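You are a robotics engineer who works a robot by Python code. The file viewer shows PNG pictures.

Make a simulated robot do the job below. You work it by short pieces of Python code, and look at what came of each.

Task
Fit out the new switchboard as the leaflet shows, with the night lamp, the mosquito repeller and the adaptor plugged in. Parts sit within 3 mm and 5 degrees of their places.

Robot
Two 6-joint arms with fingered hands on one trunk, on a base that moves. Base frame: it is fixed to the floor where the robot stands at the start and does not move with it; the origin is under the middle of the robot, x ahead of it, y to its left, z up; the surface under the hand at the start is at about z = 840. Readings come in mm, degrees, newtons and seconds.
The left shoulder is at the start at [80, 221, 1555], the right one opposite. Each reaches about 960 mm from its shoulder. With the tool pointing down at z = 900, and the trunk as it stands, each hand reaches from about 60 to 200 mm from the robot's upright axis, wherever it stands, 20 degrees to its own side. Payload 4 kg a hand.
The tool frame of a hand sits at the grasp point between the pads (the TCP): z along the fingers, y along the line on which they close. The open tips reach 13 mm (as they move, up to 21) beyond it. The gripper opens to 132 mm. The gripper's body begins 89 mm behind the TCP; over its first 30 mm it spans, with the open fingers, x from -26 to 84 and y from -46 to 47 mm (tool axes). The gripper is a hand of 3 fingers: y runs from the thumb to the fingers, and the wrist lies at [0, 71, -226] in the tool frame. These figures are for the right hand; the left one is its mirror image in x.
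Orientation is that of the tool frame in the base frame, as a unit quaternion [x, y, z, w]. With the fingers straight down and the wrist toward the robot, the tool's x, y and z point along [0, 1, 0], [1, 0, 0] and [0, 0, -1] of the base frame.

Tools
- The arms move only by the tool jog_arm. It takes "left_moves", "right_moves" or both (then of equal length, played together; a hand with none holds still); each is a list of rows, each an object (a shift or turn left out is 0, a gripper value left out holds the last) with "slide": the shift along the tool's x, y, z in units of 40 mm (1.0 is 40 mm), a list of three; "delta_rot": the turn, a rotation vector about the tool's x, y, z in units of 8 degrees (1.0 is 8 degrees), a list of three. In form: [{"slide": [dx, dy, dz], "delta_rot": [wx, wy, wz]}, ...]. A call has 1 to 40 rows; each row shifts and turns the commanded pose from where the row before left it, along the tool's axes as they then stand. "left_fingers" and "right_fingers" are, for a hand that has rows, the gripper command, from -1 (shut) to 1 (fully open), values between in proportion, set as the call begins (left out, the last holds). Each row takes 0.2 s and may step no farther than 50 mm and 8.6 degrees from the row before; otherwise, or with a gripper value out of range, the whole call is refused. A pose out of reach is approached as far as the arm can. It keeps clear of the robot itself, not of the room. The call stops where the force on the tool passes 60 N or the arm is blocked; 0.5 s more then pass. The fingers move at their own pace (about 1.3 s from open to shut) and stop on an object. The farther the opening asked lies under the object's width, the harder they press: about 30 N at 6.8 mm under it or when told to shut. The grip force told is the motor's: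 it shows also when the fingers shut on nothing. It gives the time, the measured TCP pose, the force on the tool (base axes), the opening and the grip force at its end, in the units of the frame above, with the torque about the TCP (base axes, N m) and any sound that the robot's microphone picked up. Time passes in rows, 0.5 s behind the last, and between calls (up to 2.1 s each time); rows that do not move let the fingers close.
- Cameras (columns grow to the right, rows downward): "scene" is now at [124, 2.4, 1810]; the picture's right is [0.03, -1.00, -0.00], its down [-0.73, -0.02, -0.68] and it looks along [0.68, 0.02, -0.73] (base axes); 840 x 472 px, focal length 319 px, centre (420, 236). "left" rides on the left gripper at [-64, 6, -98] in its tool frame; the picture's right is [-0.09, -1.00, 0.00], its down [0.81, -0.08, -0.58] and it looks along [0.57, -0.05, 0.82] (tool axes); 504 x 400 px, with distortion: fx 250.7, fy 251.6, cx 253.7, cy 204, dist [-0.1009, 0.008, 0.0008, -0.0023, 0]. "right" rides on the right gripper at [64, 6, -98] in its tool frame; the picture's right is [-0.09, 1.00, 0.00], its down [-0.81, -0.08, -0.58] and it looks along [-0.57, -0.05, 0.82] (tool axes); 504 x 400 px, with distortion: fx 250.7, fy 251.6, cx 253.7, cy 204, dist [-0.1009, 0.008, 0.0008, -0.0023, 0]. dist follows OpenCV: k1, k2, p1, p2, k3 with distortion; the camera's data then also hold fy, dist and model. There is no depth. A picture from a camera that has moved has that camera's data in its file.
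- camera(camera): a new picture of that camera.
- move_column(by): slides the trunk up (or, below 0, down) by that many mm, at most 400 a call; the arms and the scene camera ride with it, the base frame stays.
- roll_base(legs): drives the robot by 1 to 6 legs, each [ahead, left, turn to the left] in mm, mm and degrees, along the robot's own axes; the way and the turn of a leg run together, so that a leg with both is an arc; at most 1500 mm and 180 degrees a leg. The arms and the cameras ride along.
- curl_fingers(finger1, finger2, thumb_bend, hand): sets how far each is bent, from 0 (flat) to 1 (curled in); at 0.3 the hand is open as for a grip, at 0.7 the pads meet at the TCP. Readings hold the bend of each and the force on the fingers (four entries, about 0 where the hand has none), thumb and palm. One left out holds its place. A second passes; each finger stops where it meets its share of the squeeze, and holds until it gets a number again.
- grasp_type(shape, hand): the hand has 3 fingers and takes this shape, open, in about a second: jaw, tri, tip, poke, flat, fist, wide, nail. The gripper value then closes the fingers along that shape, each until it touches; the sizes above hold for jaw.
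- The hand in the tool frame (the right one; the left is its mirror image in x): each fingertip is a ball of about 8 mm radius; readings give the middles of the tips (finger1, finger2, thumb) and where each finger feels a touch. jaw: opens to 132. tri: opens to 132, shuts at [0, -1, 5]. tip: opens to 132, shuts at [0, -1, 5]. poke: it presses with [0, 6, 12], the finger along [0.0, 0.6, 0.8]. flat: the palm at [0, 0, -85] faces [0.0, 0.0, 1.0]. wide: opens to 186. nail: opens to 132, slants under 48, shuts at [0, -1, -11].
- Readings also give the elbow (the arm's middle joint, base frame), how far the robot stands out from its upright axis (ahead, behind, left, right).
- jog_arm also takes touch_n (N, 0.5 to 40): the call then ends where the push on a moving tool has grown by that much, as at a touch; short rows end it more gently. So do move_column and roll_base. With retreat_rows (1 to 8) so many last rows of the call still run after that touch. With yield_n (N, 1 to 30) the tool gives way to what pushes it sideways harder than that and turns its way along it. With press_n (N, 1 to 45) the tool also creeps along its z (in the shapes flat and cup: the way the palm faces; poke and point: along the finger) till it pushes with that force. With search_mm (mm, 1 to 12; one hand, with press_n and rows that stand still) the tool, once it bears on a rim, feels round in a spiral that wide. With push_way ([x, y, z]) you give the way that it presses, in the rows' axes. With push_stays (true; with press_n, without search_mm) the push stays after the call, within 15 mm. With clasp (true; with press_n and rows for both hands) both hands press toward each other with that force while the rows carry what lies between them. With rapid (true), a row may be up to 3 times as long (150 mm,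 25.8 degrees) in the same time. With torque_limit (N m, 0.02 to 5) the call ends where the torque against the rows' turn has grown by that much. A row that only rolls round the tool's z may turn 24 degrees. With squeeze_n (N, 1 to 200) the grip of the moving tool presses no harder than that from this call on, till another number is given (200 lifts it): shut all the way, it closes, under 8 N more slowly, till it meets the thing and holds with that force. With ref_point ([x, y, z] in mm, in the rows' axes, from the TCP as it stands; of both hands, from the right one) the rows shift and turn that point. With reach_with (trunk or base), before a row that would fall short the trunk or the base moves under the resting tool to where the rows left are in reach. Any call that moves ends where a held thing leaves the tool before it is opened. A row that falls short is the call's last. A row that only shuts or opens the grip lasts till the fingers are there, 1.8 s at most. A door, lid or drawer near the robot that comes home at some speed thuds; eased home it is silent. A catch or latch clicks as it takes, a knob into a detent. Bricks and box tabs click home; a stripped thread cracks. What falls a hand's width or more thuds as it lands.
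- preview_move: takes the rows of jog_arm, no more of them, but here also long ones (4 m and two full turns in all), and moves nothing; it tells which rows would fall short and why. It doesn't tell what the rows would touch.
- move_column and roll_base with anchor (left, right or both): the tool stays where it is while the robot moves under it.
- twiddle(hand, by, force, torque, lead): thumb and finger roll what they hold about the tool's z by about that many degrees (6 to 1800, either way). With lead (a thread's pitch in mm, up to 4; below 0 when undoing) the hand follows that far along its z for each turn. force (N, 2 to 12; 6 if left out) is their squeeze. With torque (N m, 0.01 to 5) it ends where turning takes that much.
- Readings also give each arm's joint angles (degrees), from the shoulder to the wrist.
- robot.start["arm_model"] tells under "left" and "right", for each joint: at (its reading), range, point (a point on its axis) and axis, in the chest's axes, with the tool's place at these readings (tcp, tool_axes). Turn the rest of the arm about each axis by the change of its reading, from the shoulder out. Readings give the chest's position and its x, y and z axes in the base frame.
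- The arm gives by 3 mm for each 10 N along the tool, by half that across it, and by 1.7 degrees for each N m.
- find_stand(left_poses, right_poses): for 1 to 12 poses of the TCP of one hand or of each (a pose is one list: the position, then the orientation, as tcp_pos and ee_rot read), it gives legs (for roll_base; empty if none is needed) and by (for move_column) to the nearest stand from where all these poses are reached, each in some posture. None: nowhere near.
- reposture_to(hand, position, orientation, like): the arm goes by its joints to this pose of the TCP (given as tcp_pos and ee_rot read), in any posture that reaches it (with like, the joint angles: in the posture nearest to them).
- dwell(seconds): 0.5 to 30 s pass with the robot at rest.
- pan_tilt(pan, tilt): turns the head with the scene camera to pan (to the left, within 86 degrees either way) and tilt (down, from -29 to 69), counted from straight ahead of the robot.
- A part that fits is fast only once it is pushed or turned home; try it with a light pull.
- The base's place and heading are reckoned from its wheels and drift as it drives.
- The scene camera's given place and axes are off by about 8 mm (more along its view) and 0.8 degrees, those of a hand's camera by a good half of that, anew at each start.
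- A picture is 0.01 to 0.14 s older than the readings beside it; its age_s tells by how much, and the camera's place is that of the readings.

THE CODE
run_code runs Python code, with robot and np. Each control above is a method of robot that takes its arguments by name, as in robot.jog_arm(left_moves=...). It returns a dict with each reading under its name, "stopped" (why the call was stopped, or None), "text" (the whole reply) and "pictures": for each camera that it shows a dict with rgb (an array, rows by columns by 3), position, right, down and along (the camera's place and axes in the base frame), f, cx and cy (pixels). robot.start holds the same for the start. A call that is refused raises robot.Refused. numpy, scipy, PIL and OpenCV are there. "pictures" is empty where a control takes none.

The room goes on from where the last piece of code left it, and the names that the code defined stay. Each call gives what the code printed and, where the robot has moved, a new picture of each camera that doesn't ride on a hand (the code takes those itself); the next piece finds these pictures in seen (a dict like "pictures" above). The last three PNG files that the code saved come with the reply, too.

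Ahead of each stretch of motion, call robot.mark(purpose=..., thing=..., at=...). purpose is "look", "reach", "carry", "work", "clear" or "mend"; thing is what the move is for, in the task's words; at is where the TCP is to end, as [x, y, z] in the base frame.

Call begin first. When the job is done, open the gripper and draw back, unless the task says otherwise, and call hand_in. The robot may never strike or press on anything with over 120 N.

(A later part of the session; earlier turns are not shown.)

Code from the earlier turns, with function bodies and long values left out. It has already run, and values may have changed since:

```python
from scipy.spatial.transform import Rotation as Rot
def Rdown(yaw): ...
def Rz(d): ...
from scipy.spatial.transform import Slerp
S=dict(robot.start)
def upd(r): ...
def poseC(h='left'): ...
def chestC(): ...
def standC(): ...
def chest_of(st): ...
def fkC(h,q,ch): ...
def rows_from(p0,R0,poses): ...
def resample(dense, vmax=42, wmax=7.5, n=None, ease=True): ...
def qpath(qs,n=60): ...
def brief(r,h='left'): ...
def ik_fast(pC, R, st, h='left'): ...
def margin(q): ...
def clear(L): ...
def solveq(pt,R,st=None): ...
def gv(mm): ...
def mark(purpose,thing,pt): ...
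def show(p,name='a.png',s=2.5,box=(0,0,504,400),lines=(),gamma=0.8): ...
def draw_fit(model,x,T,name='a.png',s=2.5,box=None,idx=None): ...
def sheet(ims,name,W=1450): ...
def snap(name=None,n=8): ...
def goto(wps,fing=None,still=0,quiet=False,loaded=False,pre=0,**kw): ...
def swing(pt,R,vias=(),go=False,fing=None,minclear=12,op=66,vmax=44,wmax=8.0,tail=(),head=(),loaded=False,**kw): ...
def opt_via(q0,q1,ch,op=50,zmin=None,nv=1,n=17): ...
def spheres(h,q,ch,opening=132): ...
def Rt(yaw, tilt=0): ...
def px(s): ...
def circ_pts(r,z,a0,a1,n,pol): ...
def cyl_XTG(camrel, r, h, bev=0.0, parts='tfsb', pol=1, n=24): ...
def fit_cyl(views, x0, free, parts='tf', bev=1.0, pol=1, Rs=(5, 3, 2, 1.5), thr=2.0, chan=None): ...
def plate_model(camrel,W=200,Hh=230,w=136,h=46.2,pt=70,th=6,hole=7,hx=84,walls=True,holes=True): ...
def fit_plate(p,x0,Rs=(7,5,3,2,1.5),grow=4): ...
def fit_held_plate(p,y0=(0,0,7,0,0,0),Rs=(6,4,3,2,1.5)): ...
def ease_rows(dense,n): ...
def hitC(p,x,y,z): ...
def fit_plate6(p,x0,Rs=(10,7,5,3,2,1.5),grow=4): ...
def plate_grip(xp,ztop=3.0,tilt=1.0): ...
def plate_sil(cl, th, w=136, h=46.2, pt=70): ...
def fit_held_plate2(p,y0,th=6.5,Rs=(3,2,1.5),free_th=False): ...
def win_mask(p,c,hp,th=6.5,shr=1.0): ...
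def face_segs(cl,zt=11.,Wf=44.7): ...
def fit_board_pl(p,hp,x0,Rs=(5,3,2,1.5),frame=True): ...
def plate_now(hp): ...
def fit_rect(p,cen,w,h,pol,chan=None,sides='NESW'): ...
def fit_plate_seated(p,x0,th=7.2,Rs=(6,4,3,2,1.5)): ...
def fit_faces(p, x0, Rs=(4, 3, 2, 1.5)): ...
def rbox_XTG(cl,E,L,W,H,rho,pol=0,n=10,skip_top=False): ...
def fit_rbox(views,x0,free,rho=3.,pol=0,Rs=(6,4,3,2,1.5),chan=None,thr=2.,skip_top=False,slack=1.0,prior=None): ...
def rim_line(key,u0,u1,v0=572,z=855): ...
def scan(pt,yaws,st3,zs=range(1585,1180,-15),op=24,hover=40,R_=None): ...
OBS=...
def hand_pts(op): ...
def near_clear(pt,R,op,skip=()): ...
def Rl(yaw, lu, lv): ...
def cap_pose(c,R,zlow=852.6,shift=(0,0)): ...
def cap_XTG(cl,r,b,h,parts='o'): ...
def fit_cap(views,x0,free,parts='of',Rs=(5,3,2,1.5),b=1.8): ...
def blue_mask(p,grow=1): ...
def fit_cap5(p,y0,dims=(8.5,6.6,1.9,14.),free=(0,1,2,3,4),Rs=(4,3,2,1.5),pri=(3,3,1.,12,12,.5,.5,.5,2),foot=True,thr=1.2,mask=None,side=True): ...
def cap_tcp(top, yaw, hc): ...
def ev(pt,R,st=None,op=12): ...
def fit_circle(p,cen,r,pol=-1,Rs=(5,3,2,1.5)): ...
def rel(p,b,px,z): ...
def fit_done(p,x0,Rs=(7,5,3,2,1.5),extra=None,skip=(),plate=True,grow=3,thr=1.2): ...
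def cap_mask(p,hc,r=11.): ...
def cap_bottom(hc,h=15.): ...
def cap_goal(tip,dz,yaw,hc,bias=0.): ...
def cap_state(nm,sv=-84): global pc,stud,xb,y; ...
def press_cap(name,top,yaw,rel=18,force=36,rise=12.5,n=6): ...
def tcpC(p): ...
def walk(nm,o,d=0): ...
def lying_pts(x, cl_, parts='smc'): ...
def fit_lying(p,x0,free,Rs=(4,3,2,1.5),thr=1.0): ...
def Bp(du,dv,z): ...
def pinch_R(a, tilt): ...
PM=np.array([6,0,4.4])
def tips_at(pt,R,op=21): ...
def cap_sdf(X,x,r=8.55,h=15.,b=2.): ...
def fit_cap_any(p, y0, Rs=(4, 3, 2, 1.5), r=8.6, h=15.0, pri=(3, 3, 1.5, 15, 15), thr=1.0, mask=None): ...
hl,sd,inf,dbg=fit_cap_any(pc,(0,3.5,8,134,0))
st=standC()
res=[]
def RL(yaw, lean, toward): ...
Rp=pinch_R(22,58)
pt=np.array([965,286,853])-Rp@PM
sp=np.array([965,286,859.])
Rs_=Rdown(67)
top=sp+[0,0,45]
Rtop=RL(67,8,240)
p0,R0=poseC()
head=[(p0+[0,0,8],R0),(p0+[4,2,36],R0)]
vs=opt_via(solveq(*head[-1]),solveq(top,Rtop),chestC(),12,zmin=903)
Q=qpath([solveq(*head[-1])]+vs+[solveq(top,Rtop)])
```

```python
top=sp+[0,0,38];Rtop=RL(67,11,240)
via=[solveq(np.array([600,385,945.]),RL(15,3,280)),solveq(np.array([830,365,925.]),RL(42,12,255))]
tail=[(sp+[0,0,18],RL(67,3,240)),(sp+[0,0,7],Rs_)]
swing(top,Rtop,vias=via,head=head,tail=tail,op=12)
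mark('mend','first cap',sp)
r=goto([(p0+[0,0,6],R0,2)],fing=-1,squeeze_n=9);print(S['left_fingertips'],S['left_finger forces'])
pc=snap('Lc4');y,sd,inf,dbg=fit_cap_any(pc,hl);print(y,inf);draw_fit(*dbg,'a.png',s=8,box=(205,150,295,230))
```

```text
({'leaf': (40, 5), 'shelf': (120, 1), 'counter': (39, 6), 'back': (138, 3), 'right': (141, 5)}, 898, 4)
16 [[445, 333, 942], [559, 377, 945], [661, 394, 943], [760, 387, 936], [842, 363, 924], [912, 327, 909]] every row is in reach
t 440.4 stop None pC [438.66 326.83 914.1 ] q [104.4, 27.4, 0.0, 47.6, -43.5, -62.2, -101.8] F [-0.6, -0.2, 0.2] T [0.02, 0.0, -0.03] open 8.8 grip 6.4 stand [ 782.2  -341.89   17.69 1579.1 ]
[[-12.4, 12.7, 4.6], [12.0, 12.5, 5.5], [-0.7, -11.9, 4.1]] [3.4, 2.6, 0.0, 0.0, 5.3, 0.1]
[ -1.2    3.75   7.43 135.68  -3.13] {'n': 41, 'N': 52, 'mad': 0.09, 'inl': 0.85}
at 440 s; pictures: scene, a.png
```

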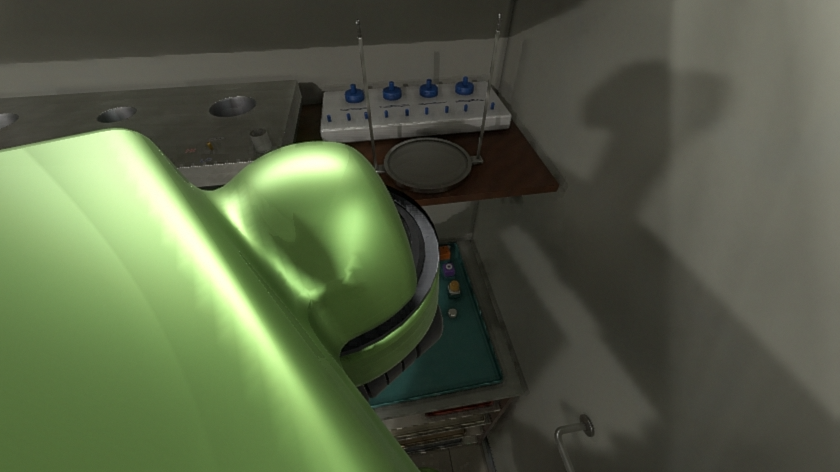

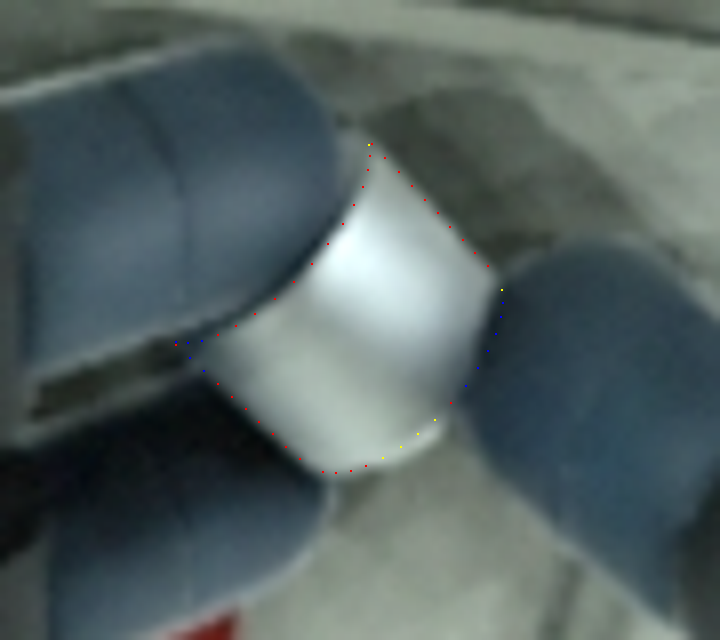

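```python
p0,R0=poseC();head=[(p0+[1,0,8],R0),(p0+[6,3,28],R0)]
swing(top,Rtop,vias=via,head=head,tail=tail,op=12,go=True,vmax=32,wmax=6)
print(S['left_fingertips'],S['left_finger forces'])
pc=snap('Lc5');y,sd,inf,dbg=fit_cap_any(pc,hl);print(y,inf,poseC()[0]);i1=draw_fit(*dbg,None,s=8,box=(205,150,295,230))
assert abs(y[2]-hl[2])<2
r=goto([(sp+[0,0,3.5],Rs_,1),(sp-[0,0,2],Rs_,3)],touch_n=2.5);print(S['left_fingertips'],S['left_finger forces'])
pc=snap('Lc6');y,sd,inf,dbg=fit_cap_any(pc,y);p,R=poseC();print(y,inf,p,p+R@y[:3]);sheet(i1+draw_fit(*dbg,None,s=8,box=(205,150,295,230)),'a.png',W=1460)
```

```text
({'leaf': (39, 2), 'shelf': (120, 1), 'counter': (39, 6), 'back': (138, 3), 'right': (141, 5)}, 898, 4)
t 445.5 stop None pC [968.04 284.64 864.4 ] q [48.7, 25.3, 0.0, 42.3, 0.2, -107.5, 0.5] F [-0.2, -0.9, -0.7] T [0.02, 0.01, -0.02] open 7.9 grip 6.3 stand [ 782.27 -341.96   17.69 1577.8 ]
[[-12.2, 12.4, 5.2], [11.6, 11.3, 5.1], [-0.7, -11.9, 4.1]] [4.7, 3.9, 0.0, 0.0, 7.1, 0.1]
[ -1.27   3.67   7.6  136.2   -5.03] {'n': 32, 'N': 52, 'mad': 0.11, 'inl': 0.97} [966.09 283.08 864.57]
t 447.1 stop stopped in row 4 (left hand): the force on the tool changed by as much as was asked; the commanded pose now lies on the row's line, as far along as the tool got pC [966.83 286.24 859.4 ] q [49.2, 26.8, 0.0, 38.9, 0.6, -105.7, 0.2] F [0.0, -0.6, 0.7] T [0.02, 0.04, 0.02] open 7.7 grip 7.5 stand [ 782.27 -341.96   17.69 1578.3 ]
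  >> stopped in row 4 (left hand): the force on the tool changed by as much as was asked; the commanded pose now lies on the row's line, as far along as the tool got
[[-12.2, 12.4, 5.2], [12.2, 10.9, 4.0], [-0.7, -11.9, 4.1]] [4.7, 3.2, 0.0, 0.1, 6.8, 0.0]
[ -1.04   3.58   7.77 136.44  -4.08] {'n': 36, 'N': 52, 'mad': 0.12, 'inl': 0.94} [965.47 287.67 859.32] [967.86 290.54 851.56]
at 447 s; pictures: scene, a.png
```

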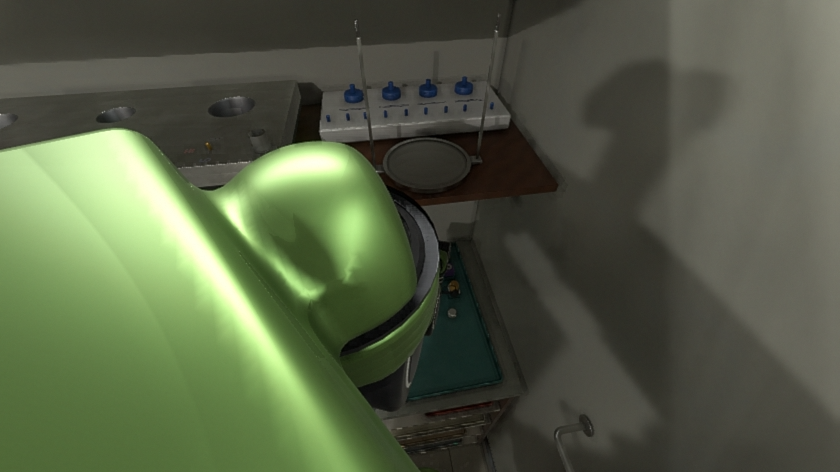

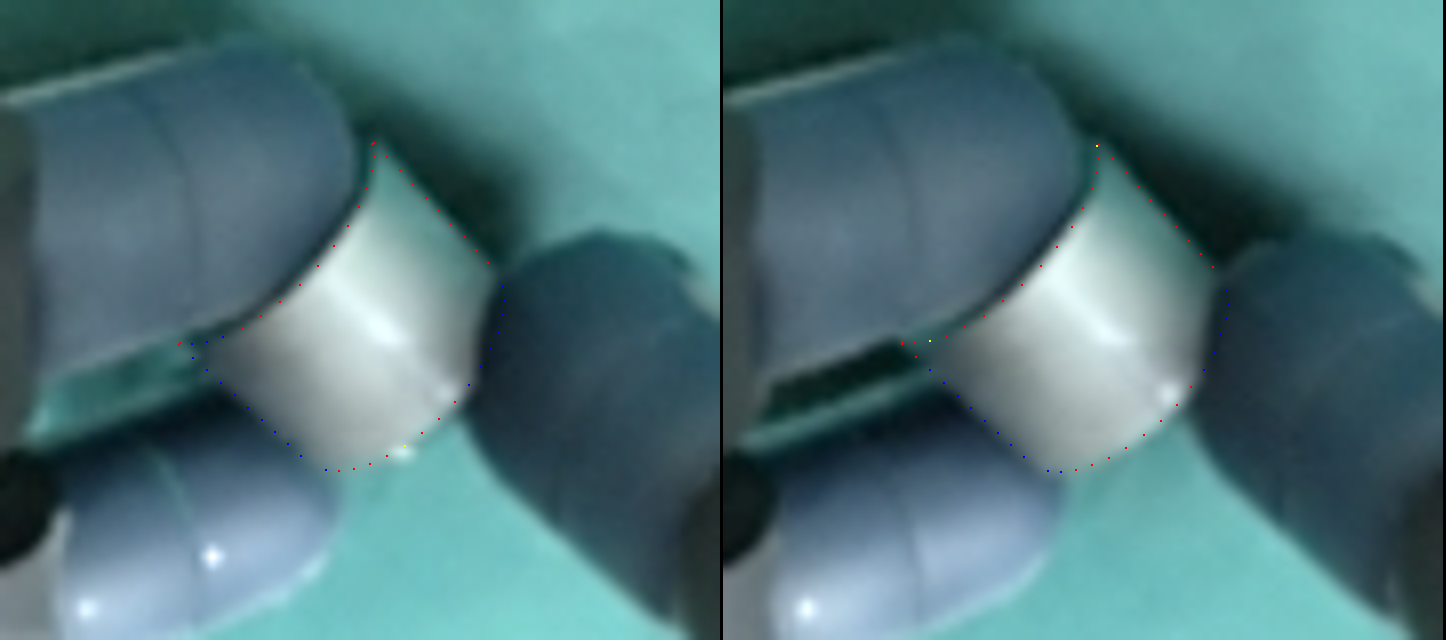

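```python
r=upd(robot.jog_arm(left_moves=[dict(slide=[0,0,0])],left_fingers=gv(27)));brief(r)
pc=snap('Lc7');y,sd,inf,dbg=fit_cap_any(pc,np.r_[y[:4],0],Rs=(7,5,3,2,1.5),pri=(3,3,.5,15,1));p,R=poseC();capP=p+R@y[:3]
ax=R@[np.cos(np.radians(y[3])),np.sin(np.radians(y[3])),0];capA=np.degrees(np.arctan2(ax[1],ax[0]));print(y,inf,capP,capA,S['left_fingertips'],S['left_bend'])
draw_fit(*dbg,'a.png',s=7,box=(185,130,325,240))
```

```text
t 449.0 stop None pC [964.97 285.89 858.9 ] q [49.3, 26.4, 0.0, 39.5, 0.5, -105.9, 0.2] F [0.2, 0.8, 0.0] T [0.0, 0.02, -0.02] open 27.8 grip 0.0 stand [ 782.27 -341.96   17.69 1578.3 ]
[ -1.49   6.     8.12 131.7    0.61] {'n': 48, 'N': 52, 'mad': 0.2, 'inl': 0.92} [969.09 291.17 850.17] 25.412431328219462 [[-12.3, 20.9, 5.0], [10.7, 20.7, 5.5], [0.4, -23.8, 4.2]] [0.62, 0.62, 0.61]
at 449 s; pictures: scene, a.png
```

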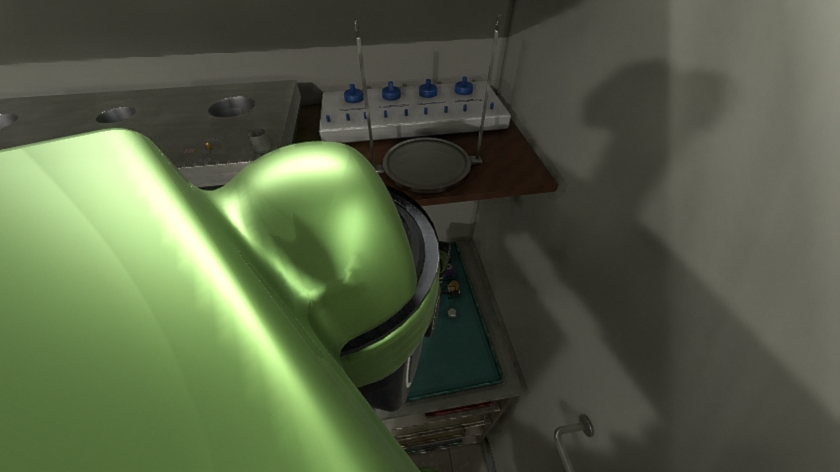

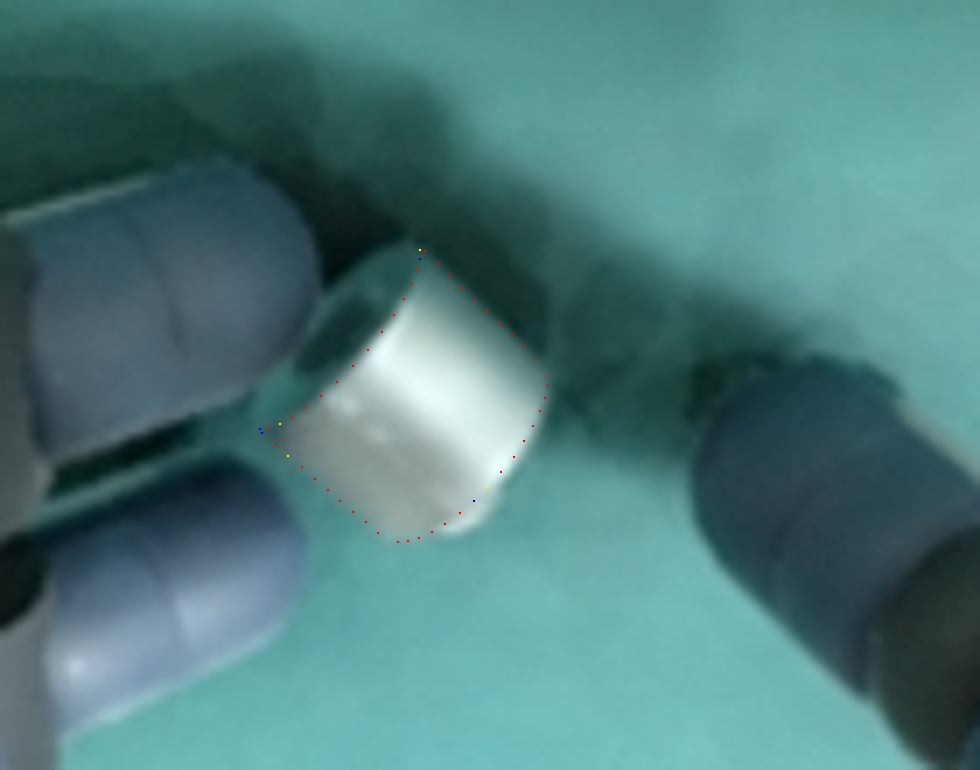

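```python
def pinch_R(a,tilt,roll=3.):
    ln_=np.array([-np.sin(np.radians(a)),np.cos(np.radians(a)),0]);d=np.array([12,28.6,1.1]);d/=np.linalg.norm(d)
    R0=Rdown(a+90-np.degrees(np.arctan2(d[0],d[1])));R0=Rot.from_rotvec(np.cross(R0@d,ln_)).as_matrix()@R0
    mo=np.array([np.cos(np.radians(a)),np.sin(np.radians(a)),0])
    return Rot.from_rotvec(-mo*np.radians(roll)).as_matrix()@Rot.from_rotvec(-ln_*np.radians(tilt)).as_matrix()@R0
PM=np.array([6.3,0,4.6])
def pinch_pose(capP,a,tilt=58):
    R=pinch_R(a,tilt);mo=np.array([np.cos(np.radians(a)),np.sin(np.radians(a)),0]);return capP-mo*.8+[0,0,.7]-R@PM,R
cp=np.r_[capP[:2],851.6];pt,Rp=pinch_pose(cp,capA)
for o in (14.3,20): print((np.array([[-12,o,5],[12,o,5],[0,-o,4]])@Rp.T+pt-cp)@Rz(capA))
print(sorted((round(v,1),k) for k,v in near_clear(pt,Rp,24).items())[:3],ev(pt,Rp))
p0,R0=poseC();head=[(p0+[0,0,12],R0),(p0+[0,0,26],Rot.from_rotvec(np.radians(5)*np.array([-np.sin(np.radians(210)),np.cos(np.radians(210)),0])).as_matrix()@R0)]
hov=pt+[0,0,27];sl=Slerp([0,1],Rot.from_matrix([head[-1][1],Rp]))
dense=[(p0,R0)]+head+[(head[-1][0]*(1-t)+hov*t+[0,0,6*np.sin(np.pi*t)],sl(t).as_matrix()) for t in np.linspace(0,1,12)[1:]]
for p,R in dense:
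    F=hand_pts(27);X=F[:,:3]@R.T+p;print(ev(p,R)[1],round((X[:,2]-F[:,3]).min(),1),end=' | ')
rows=rows_from(p0,R0,resample(dense,20,7));t_=robot.preview_move(left_moves=rows)['text'];print(len(rows),t_[:30]);assert t_.startswith('every row')
mark('mend','first cap',pt)
r=upd(robot.jog_arm(left_moves=rows,left_fingers=gv(24)));brief(r)
pc=snap('Lc8');show(pc,'b.png',2)
p,R=poseC();y0=np.r_[R.T@(cp-p)];ax=R.T@[np.cos(np.radians(capA)),np.sin(np.radians(capA)),0]
xl2,sd,inf,dbg=fit_lying(pc,(*cp,capA,8.6,15),[0,1,3],Rs=(8,5,3,2,1.5));print(xl2,inf);draw_fit(*dbg,'a.png',s=9)
```

```text
[[ 11.23   7.1   19.26]
 [ -0.78  15.39   0.21]
 [ -0.69 -15.6    1.78]]
[[ 12.24  12.45  20.95]
 [  0.23  20.74   1.9 ]
 [ -1.7  -20.95   0.09]]
[(0.2, 'floor'), (27.6, 'rib2'), (37.5, 'knob')] ([73.6, 11.4, 0.0, 45.5, 47.3, -87.0, -31.9], 28.0, {'leaf': 135, 'back': 266, 'shelf': 176, 'right': 194})
10.4 845.0 | 6.8 857.0 | 4.1 871.0 | 5.0 872.0 | 6.1 873.0 | 7.6 873.9 | 9.3 874.5 | 11.1 874.7 | 13.2 874.7 | 15.3 874.2 | 17.4 873.5 | 19.5 872.5 | 21.5 871.4 | 23.3 870.3 | 11 every row is in reach
left fin
t 451.5 stop None pC [969.07 289.27 887.4 ] q [74.8, 6.9, 0.0, 57.6, 46.6, -92.5, -26.7] F [0.9, -0.6, 0.0] T [-0.03, -0.03, 0.01] open 23.2 grip 0.1 stand [ 782.27 -341.96   17.69 1578.3 ]
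[968.32 289.74 851.6   24.99   8.6   15.  ] {'n': 38, 'N': 52, 'mad': 0.13, 'inl': 0.79}
at 452 s; pictures: scene, b.png, a.png
```

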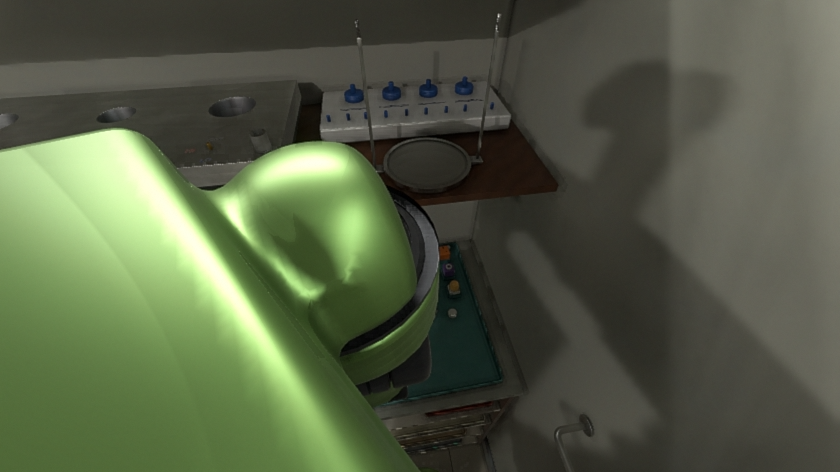

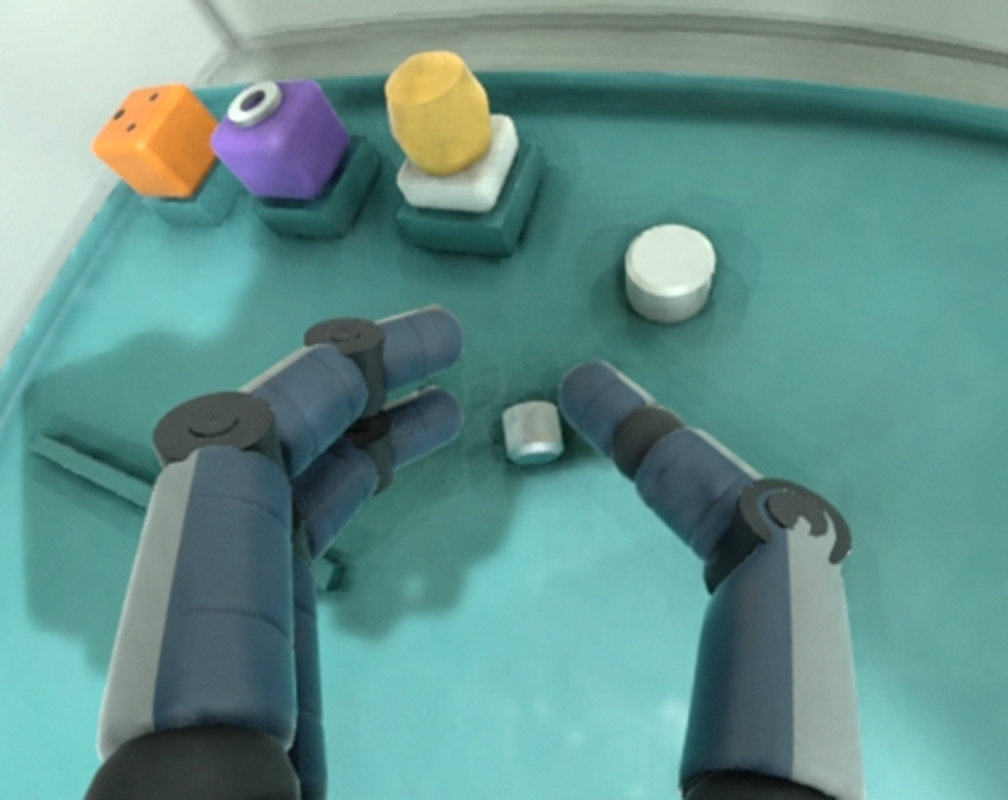

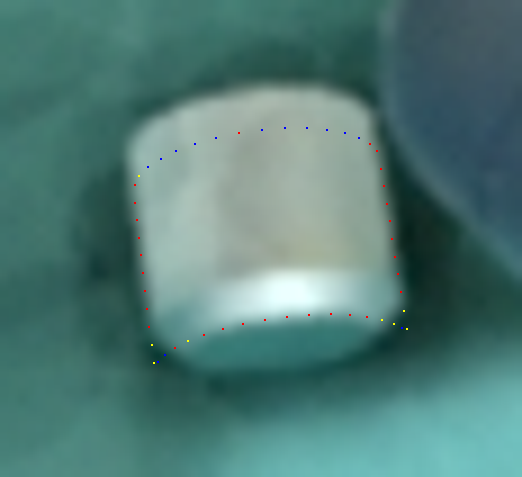

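```python
mo=np.array([np.cos(np.radians(capA)),np.sin(np.radians(capA)),0])
xl2,sd,inf,dbg=fit_lying(pc,(*(xl2[:3]+mo*2.4),capA,8.6,15),[0,1,3],Rs=(3,2,1.5));print(xl2,inf);i1=draw_fit(*dbg,None,s=9)
capA=xl2[3];cp=xl2[:3];pt,Rp=pinch_pose(cp,capA)
r=goto([(pt+[0,0,16],Rp,1),(pt+[0,0,6],Rp,1),(pt+[0,0,3],Rp,1),(pt-[0,0,1.5],Rp,3)],touch_n=2.5);print(S['left_fingertips'],S['left_finger forces'])
pc=snap('Lc9');p,R=poseC()
xl3,sd,inf,dbg=fit_lying(pc,(*cp,capA,8.6,15),[0,1,2,3],Rs=(4,3,2,1.5));print(xl3,sd,inf,p)
print('tips rel cap',((np.array(S['left_fingertips'])@R.T+p-xl3[:3])@Rz(xl3[3])).round(1))
sheet(i1+draw_fit(*dbg,None,s=7,box=(195,150,325,250)),'a.png',W=1460)
```

```text
[970.97 290.97 851.6   26.26   8.6   15.  ] {'n': 51, 'N': 52, 'mad': 0.08, 'inl': 0.96}
t 453.6 stop stopped in row 5 (left hand): the force on the tool changed by as much as was asked; the commanded pose now lies on the row's line, as far along as the tool got pC [970.17 286.61 862.9 ] q [74.6, 9.5, 0.0, 49.2, 47.0, -88.0, -30.6] F [0.3, -0.4, 0.4] T [-0.01, -0.01, -0.02] open 23.7 grip 0.1 stand [ 782.27 -341.96   17.69 1578.3 ]
  >> stopped in row 5 (left hand): the force on the tool changed by as much as was asked; the commanded pose now lies on the row's line, as far along as the tool got
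[[-11.9, 19.5, 4.1], [11.6, 20.1, 6.3], [0.1, -21.1, 3.8]] [0.0, 0.0, 0.1, 0.0, 0.3, 0.1]
[970.39 291.62 849.51  25.79   8.6   15.  ] [0.18 0.2  0.5  0.43] {'n': 50, 'N': 52, 'mad': 0.12, 'inl': 0.98} [969.25 287.06 862.22]
tips rel cap [[  9.8  10.6  25.8]
 [ -0.1  19.4   6.2]
 [ -3.5 -23.3   4.3]]
at 454 s; pictures: scene, a.png
```

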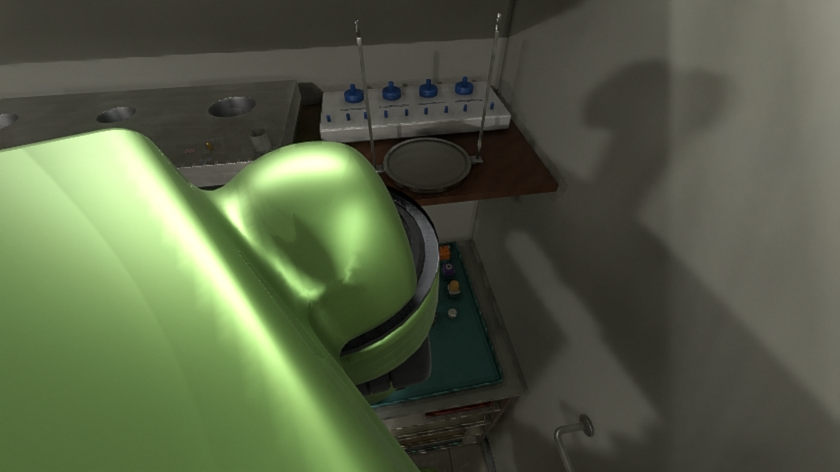

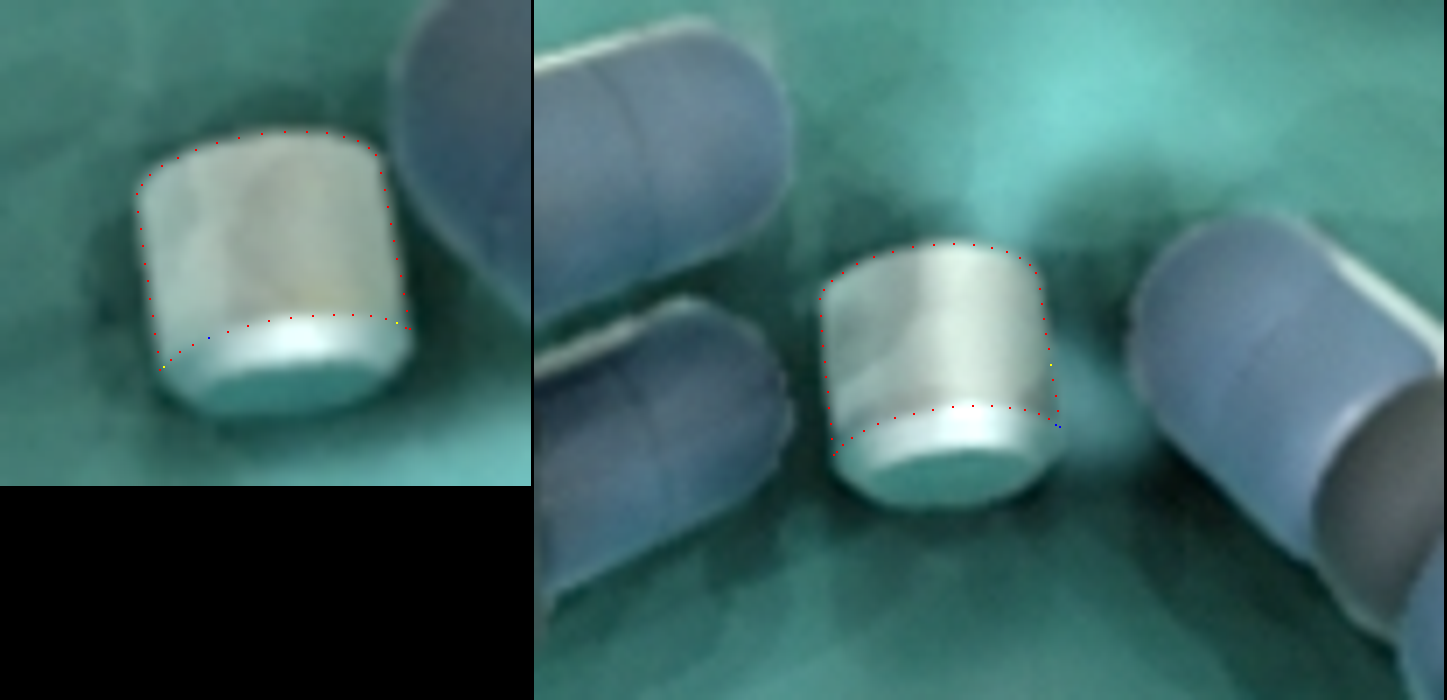

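```python
ln_=np.array([-np.sin(np.radians(xl3[3])),np.cos(np.radians(xl3[3])),0]);p,R=poseC()
r=goto([(p+ln_*1.8+[0,0,.3],R,2),(p+ln_*1.8-[0,0,2.5],R,3)],fing=gv(19),touch_n=2.5);print(S['left_fingertips'],S['left_finger forces'])
pc=snap('Lc10');p,R=poseC()
xl3,sd,inf,dbg=fit_lying(pc,xl3,[0,1,2,3],Rs=(4,3,2,1.5));print(xl3,inf,p)
print('tips rel cap',((np.array(S['left_fingertips'])@R.T+p-xl3[:3])@Rz(xl3[3])).round(1))
draw_fit(*dbg,'a.png',s=7,box=(195,150,325,250))
```

```text
t 455.6 stop stopped in row 5 (left hand): the force on the tool changed by as much as was asked; the commanded pose now lies on the row's line, as far along as the tool got pC [968.46 290.07 862.2 ] q [74.8, 10.1, 0.0, 48.1, 46.9, -87.9, -31.0] F [0.4, 0.6, -0.2] T [-0.01, -0.02, 0.02] open 19.8 grip 0.1 stand [ 782.27 -341.96   17.69 1578.3 ]
  >> stopped in row 5 (left hand): the force on the tool changed by as much as was asked; the commanded pose now lies on the row's line, as far along as the tool got
[[-12.1, 17.1, 5.0], [11.9, 17.6, 5.2], [0.3, -18.7, 3.6]] [0.1, 0.1, 0.0, 0.1, 0.2, 0.0]
[971.6  291.45 849.53  25.78   8.6   15.  ] {'n': 52, 'N': 52, 'mad': 0.08, 'inl': 0.98} [968.7  289.27 861.36]
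tips rel cap [[  9.7  11.3  23.9]
 [ -2.1  20.    4.9]
 [ -3.9 -18.1   4.1]]
at 456 s; pictures: scene, a.png
```

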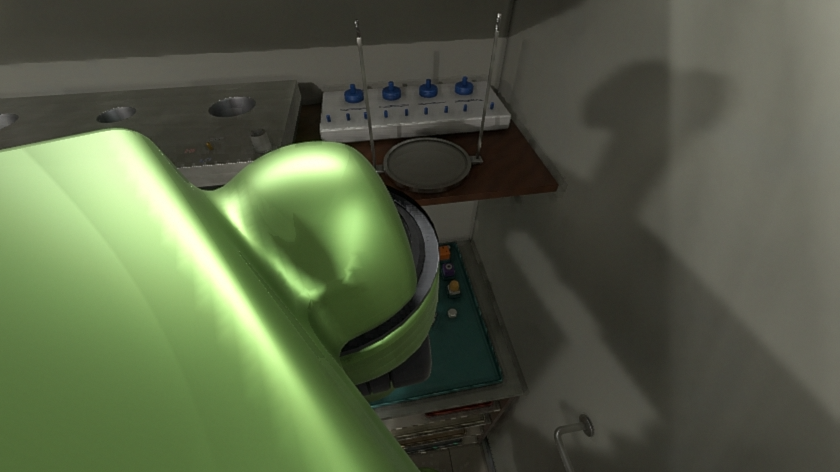

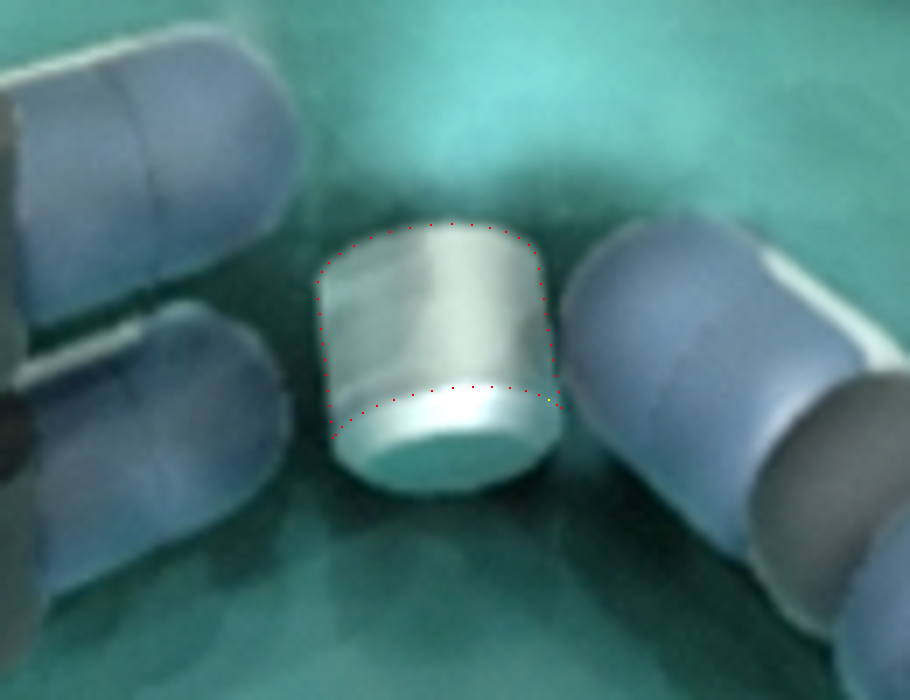

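```python
r=upd(robot.curl_fingers(finger2=.70,thumb_bend=.70,hand='left'));brief(r);print(S['left_fingertips'],S['left_finger forces'],S['left_bend'])
pc=snap('Lc11');p,R=poseC();ax=R.T@[np.cos(np.radians(xl3[3])),np.sin(np.radians(xl3[3])),0]
y0=np.r_[R.T@(xl3[:3]-p),np.degrees(np.arctan2(ax[1],ax[0])),np.degrees(np.arcsin(ax[2]))];print(y0)
y,sd,inf,dbg=fit_cap_any(pc,y0,Rs=(5,3,2,1.5));print(y,inf);draw_fit(*dbg,'a.png',s=7,box=(195,150,325,250))
```

```text
t 456.8 stop None pC [968.52 289.85 862.2 ] q [74.8, 10.1, 0.0, 48.1, 46.9, -87.8, -31.1] F [-0.2, 0.2, 0.7] T [0.02, 0.01, -0.01] open 13.1 grip 3.9 stand [ 782.2  -341.89   17.69 1578.3 ]
[[-12.1, 17.1, 5.0], [11.5, 17.5, 8.5], [0.3, -7.8, 4.0]] [0.0, 3.6, 0.1, 0.0, 3.6, 0.1] [0.64, 0.63, 0.7]
[  7.89  -2.15   9.29 161.2   57.79]
[  7.31  -0.29   8.95 166.21  57.72] {'n': 24, 'N': 52, 'mad': 0.49, 'inl': 0.71}
at 457 s; pictures: scene, a.png
```

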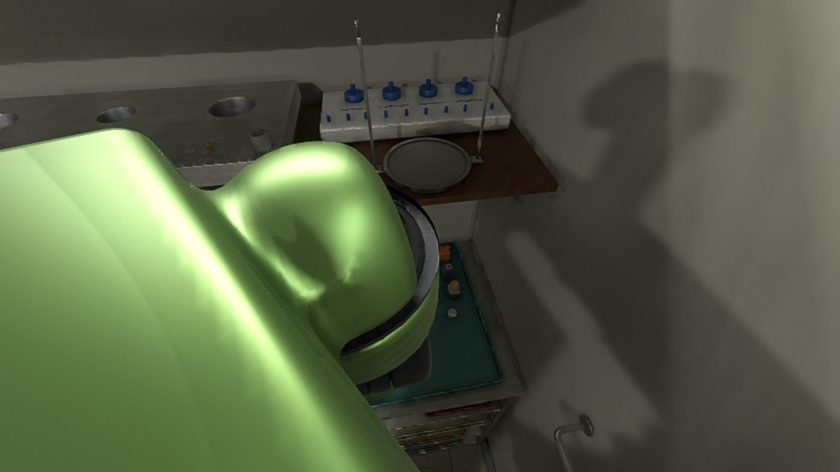

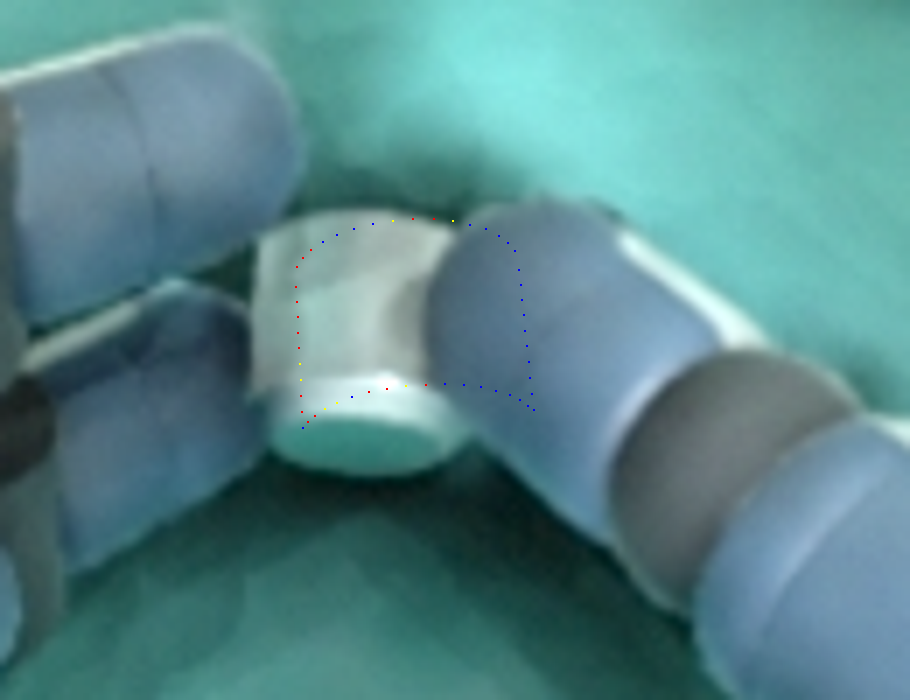

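```python
y,sd,inf,dbg=fit_cap_any(pc,y0+[0,5.5,-1,20,0],Rs=(5,3,2,1.5));print(y,inf);i1=draw_fit(*dbg,None,s=7,box=(195,150,295,250))
def pinch_info(y):
    tp=np.array(S['left_fingertips']);a,e=np.radians(y[3:5]);ax=np.array([np.cos(e)*np.cos(a),np.cos(e)*np.sin(a),np.sin(e)]);d=tp[1]-tp[2];d/=np.linalg.norm(d);nn=np.cross(ax,d);nn/=np.linalg.norm(nn)
    print('axial',[round((tp[i]-y[:3])@ax,1) for i in(1,2)],'off-centre',round((tp[1]-y[:3])@nn,1),'axis',ax.round(2),tp.tolist(),S['left_finger forces']);return ax
pinch_info(y)
p,R=poseC();r=goto([(p+[0,0,10],R,2)])
pc=snap('Lc12');y,sd,inf,dbg=fit_cap_any(pc,y,Rs=(5,3,2,1.5));print(y,inf);pinch_info(y);sheet(i1+draw_fit(*dbg,None,s=7,box=(195,150,295,250)),'a.png')
```

```text
[  6.66   3.5    8.36 177.28  58.92] {'n': 28, 'N': 52, 'mad': 0.09, 'inl': 1.0}
axial [np.float64(-2.0), np.float64(-0.7)] off-centre 2.2 axis [-0.52  0.02  0.86] [[-12.1, 17.1, 5.0], [11.5, 17.5, 8.5], [0.3, -7.8, 4.0]] [0.0, 3.6, 0.1, 0.0, 3.6, 0.1]
t 457.9 stop None pC [969.37 289.68 870.8 ] q [74.8, 9.0, 0.0, 51.4, 47.2, -89.6, -29.5] F [-0.1, -0.4, -0.8] T [-0.03, 0.0, 0.03] open 12.1 grip 4.1 stand [ 782.27 -341.96   17.69 1578.3 ]
[  6.86   4.41   8.37 180.15  58.83] {'n': 29, 'N': 52, 'mad': 0.13, 'inl': 1.0}
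axial [np.float64(-2.2), np.float64(0.1)] off-centre 2.2 axis [-0.52 -0.    0.86] [[-12.1, 17.1, 5.0], [12.2, 18.6, 9.1], [-0.4, -6.8, 4.1]] [0.1, 4.2, 0.0, 0.1, 4.2, 0.0]
at 458 s; pictures: scene, a.png
```

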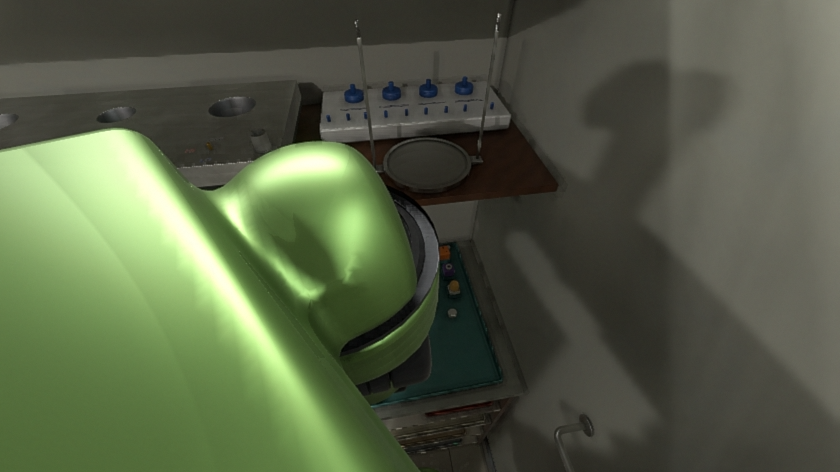

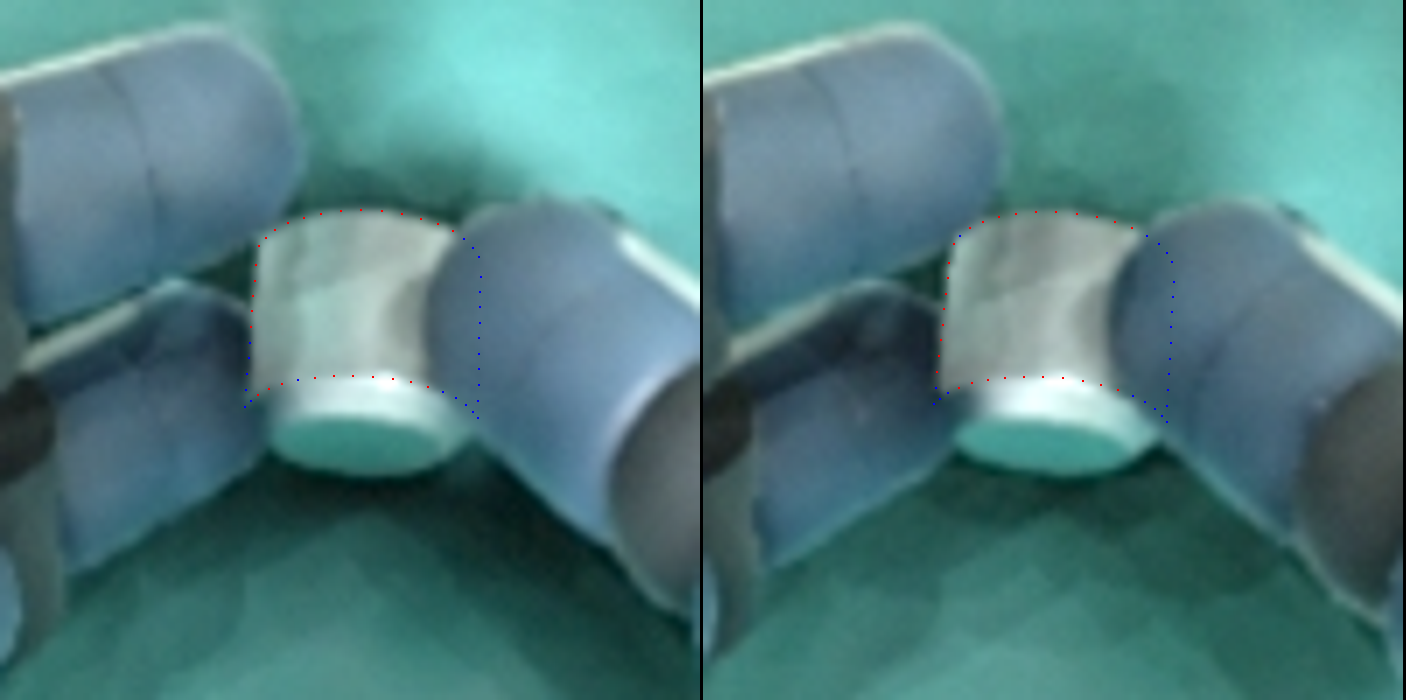

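```python
p0,R0=poseC();hcn=y[:3].copy();c0=p0+R0@hcn;R1=Rt(15,11);c1=np.array([c0[0]-6,c0[1]-6,843.6+10+7]);sl=Slerp([0,1],Rot.from_matrix([R0,R1]))
dense=[]
for t in np.linspace(0,1,16):
    R=sl(t).as_matrix();dense.append((c0*(1-t)+c1*t+[0,0,5*np.sin(np.pi*t)]-R@hcn,R))
for p,R in dense[::3]:
    F=hand_pts(20);X=F[:,:3]@R.T+p;print(ev(p,R)[:2],round((X[:,2]-F[:,3]).min(),1),round(min(v for k,v in near_clear(p,R,20).items() if k!='floor')))
rows=rows_from(p0,R0,resample(dense,20,6.5));t_=robot.preview_move(left_moves=rows)['text'];print(len(rows),t_[:22]);assert t_.startswith('every row')
mark('mend','first cap',dense[-1][0]-[0,0,7])
r=upd(robot.jog_arm(left_moves=rows));brief(r)
pc=snap('Lc13');y,sd,inf,dbg=fit_cap_any(pc,y,Rs=(5,3,2,1.5));print(y,inf);ax=pinch_info(y);p,R=poseC();print('mouth dir',R@ax,p+R@y[:3]);draw_fit(*dbg,'a.png',s=7,box=(195,140,315,250))
```

```text
([73.6, 9.6, 0.0, 50.2, 47.7, -88.6, -29.3], 26.4) 855.5 36
([68.3, 9.7, 0.0, 58.7, 31.3, -93.1, -27.5], 21.9) 855.5 45
([61.5, 10.6, 0.0, 63.7, 15.3, -96.9, -28.0], 18.1) 855.8 41
([53.8, 11.7, 0.0, 65.4, -0.7, -99.4, -30.0], 15.6) 855.9 35
([45.8, 12.9, 0.0, 63.9, -16.7, -100.1, -32.5], 14.9) 855.7 30
([37.8, 14.1, 0.0, 59.2, -32.4, -99.2, -34.3], 15.8) 852.1 19
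17 every row is in reach

t 461.7 stop None pC [962.42 282.02 867.8 ] q [38.4, 13.3, 0.0, 60.3, -32.7, -99.6, -34.8] F [0.7, 0.0, 0.0] T [-0.03, 0.0, 0.0] open 12.0 grip 4.0 stand [ 782.27 -341.96   17.69 1578.7 ]
[  6.31   4.59   8.59 188.71  51.46] {'n': 25, 'N': 52, 'mad': 0.16, 'inl': 0.92}
axial [np.float64(-4.5), np.float64(1.7)] off-centre 1.9 axis [-0.62 -0.09  0.78] [[-12.1, 17.1, 5.0], [12.2, 18.6, 9.1], [-0.4, -6.8, 4.1]] [0.0, 4.1, 0.1, 0.0, 4.1, 0.1]
mouth dir [ 0.02 -0.46 -0.89] [963.85 289.97 860.19]
at 462 s; pictures: scene, a.png
```

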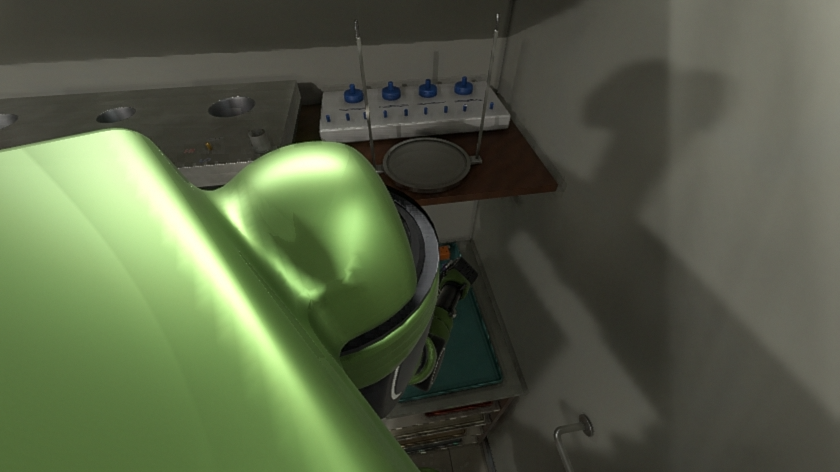

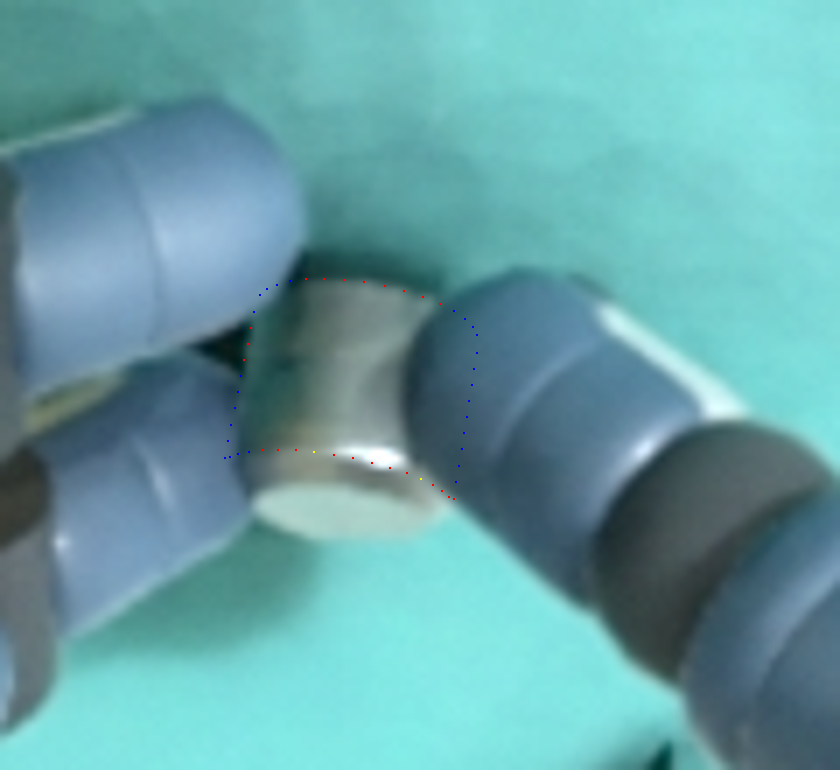

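```python
p,R=poseC();R2_=Rt(15,13)
r=goto([(p-[0,0,3.5],R2_,1),(p-[0,0,9],R2_,4)],touch_n=2.5)
pc=snap('Lc14');y,sd,inf,dbg=fit_cap_any(pc,y,Rs=(5,3,2,1.5));ax=pinch_info(y);p,R=poseC();print('mouth dir',R@ax,p+R@y[:3]);i1=show(pc,None,6,(195,140,315,250))
assert r['stopped']
r=upd(robot.jog_arm(left_moves=[dict(slide=[0,0,0])],left_fingers=gv(29)));brief(r)
pc=snap('Lc15');sheet([i1,show(pc,None,6,(195,140,315,250))],'a.png',W=1460);print(S['left_fingertips'])
```

```text
t 463.5 stop stopped in row 5 (left hand): the force on the tool changed by as much as was asked; the commanded pose now lies on the row's line, as far along as the tool got pC [963.18 281.5  861.6 ] q [37.6, 12.6, 0.0, 59.9, -33.5, -97.6, -32.7] F [-0.3, 0.8, -0.1] T [0.01, -0.04, 0.02] open 15.7 grip 2.0 stand [ 782.2  -341.89   17.69 1578.7 ]
  >> stopped in row 5 (left hand): the force on the tool changed by as much as was asked; the commanded pose now lies on the row's line, as far along as the tool got
axial [np.float64(-4.6), np.float64(-0.6)] off-centre -0.2 axis [-0.72  0.07  0.69] [[-12.1, 17.1, 5.0], [11.8, 15.9, 8.9], [-0.1, -11.2, 5.1]] [0.2, 1.9, 0.0, 0.0, 2.0, 0.0]
mouth dir [ 0.21 -0.51 -0.83] [963.94 289.52 851.83]
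t 464.7 stop None pC [962.26 281.46 860.8 ] q [37.7, 12.5, 0.0, 60.1, -33.6, -97.6, -32.8] F [-0.7, 0.5, 1.4] T [0.0, -0.04, -0.01] open 35.9 grip 0.0 stand [ 782.2  -341.89   17.69 1578.8 ]
[[-12.4, 33.8, 5.0], [11.5, 24.3, 5.3], [0.1, -24.4, 4.4]]
at 466 s; pictures: scene, a.png
```

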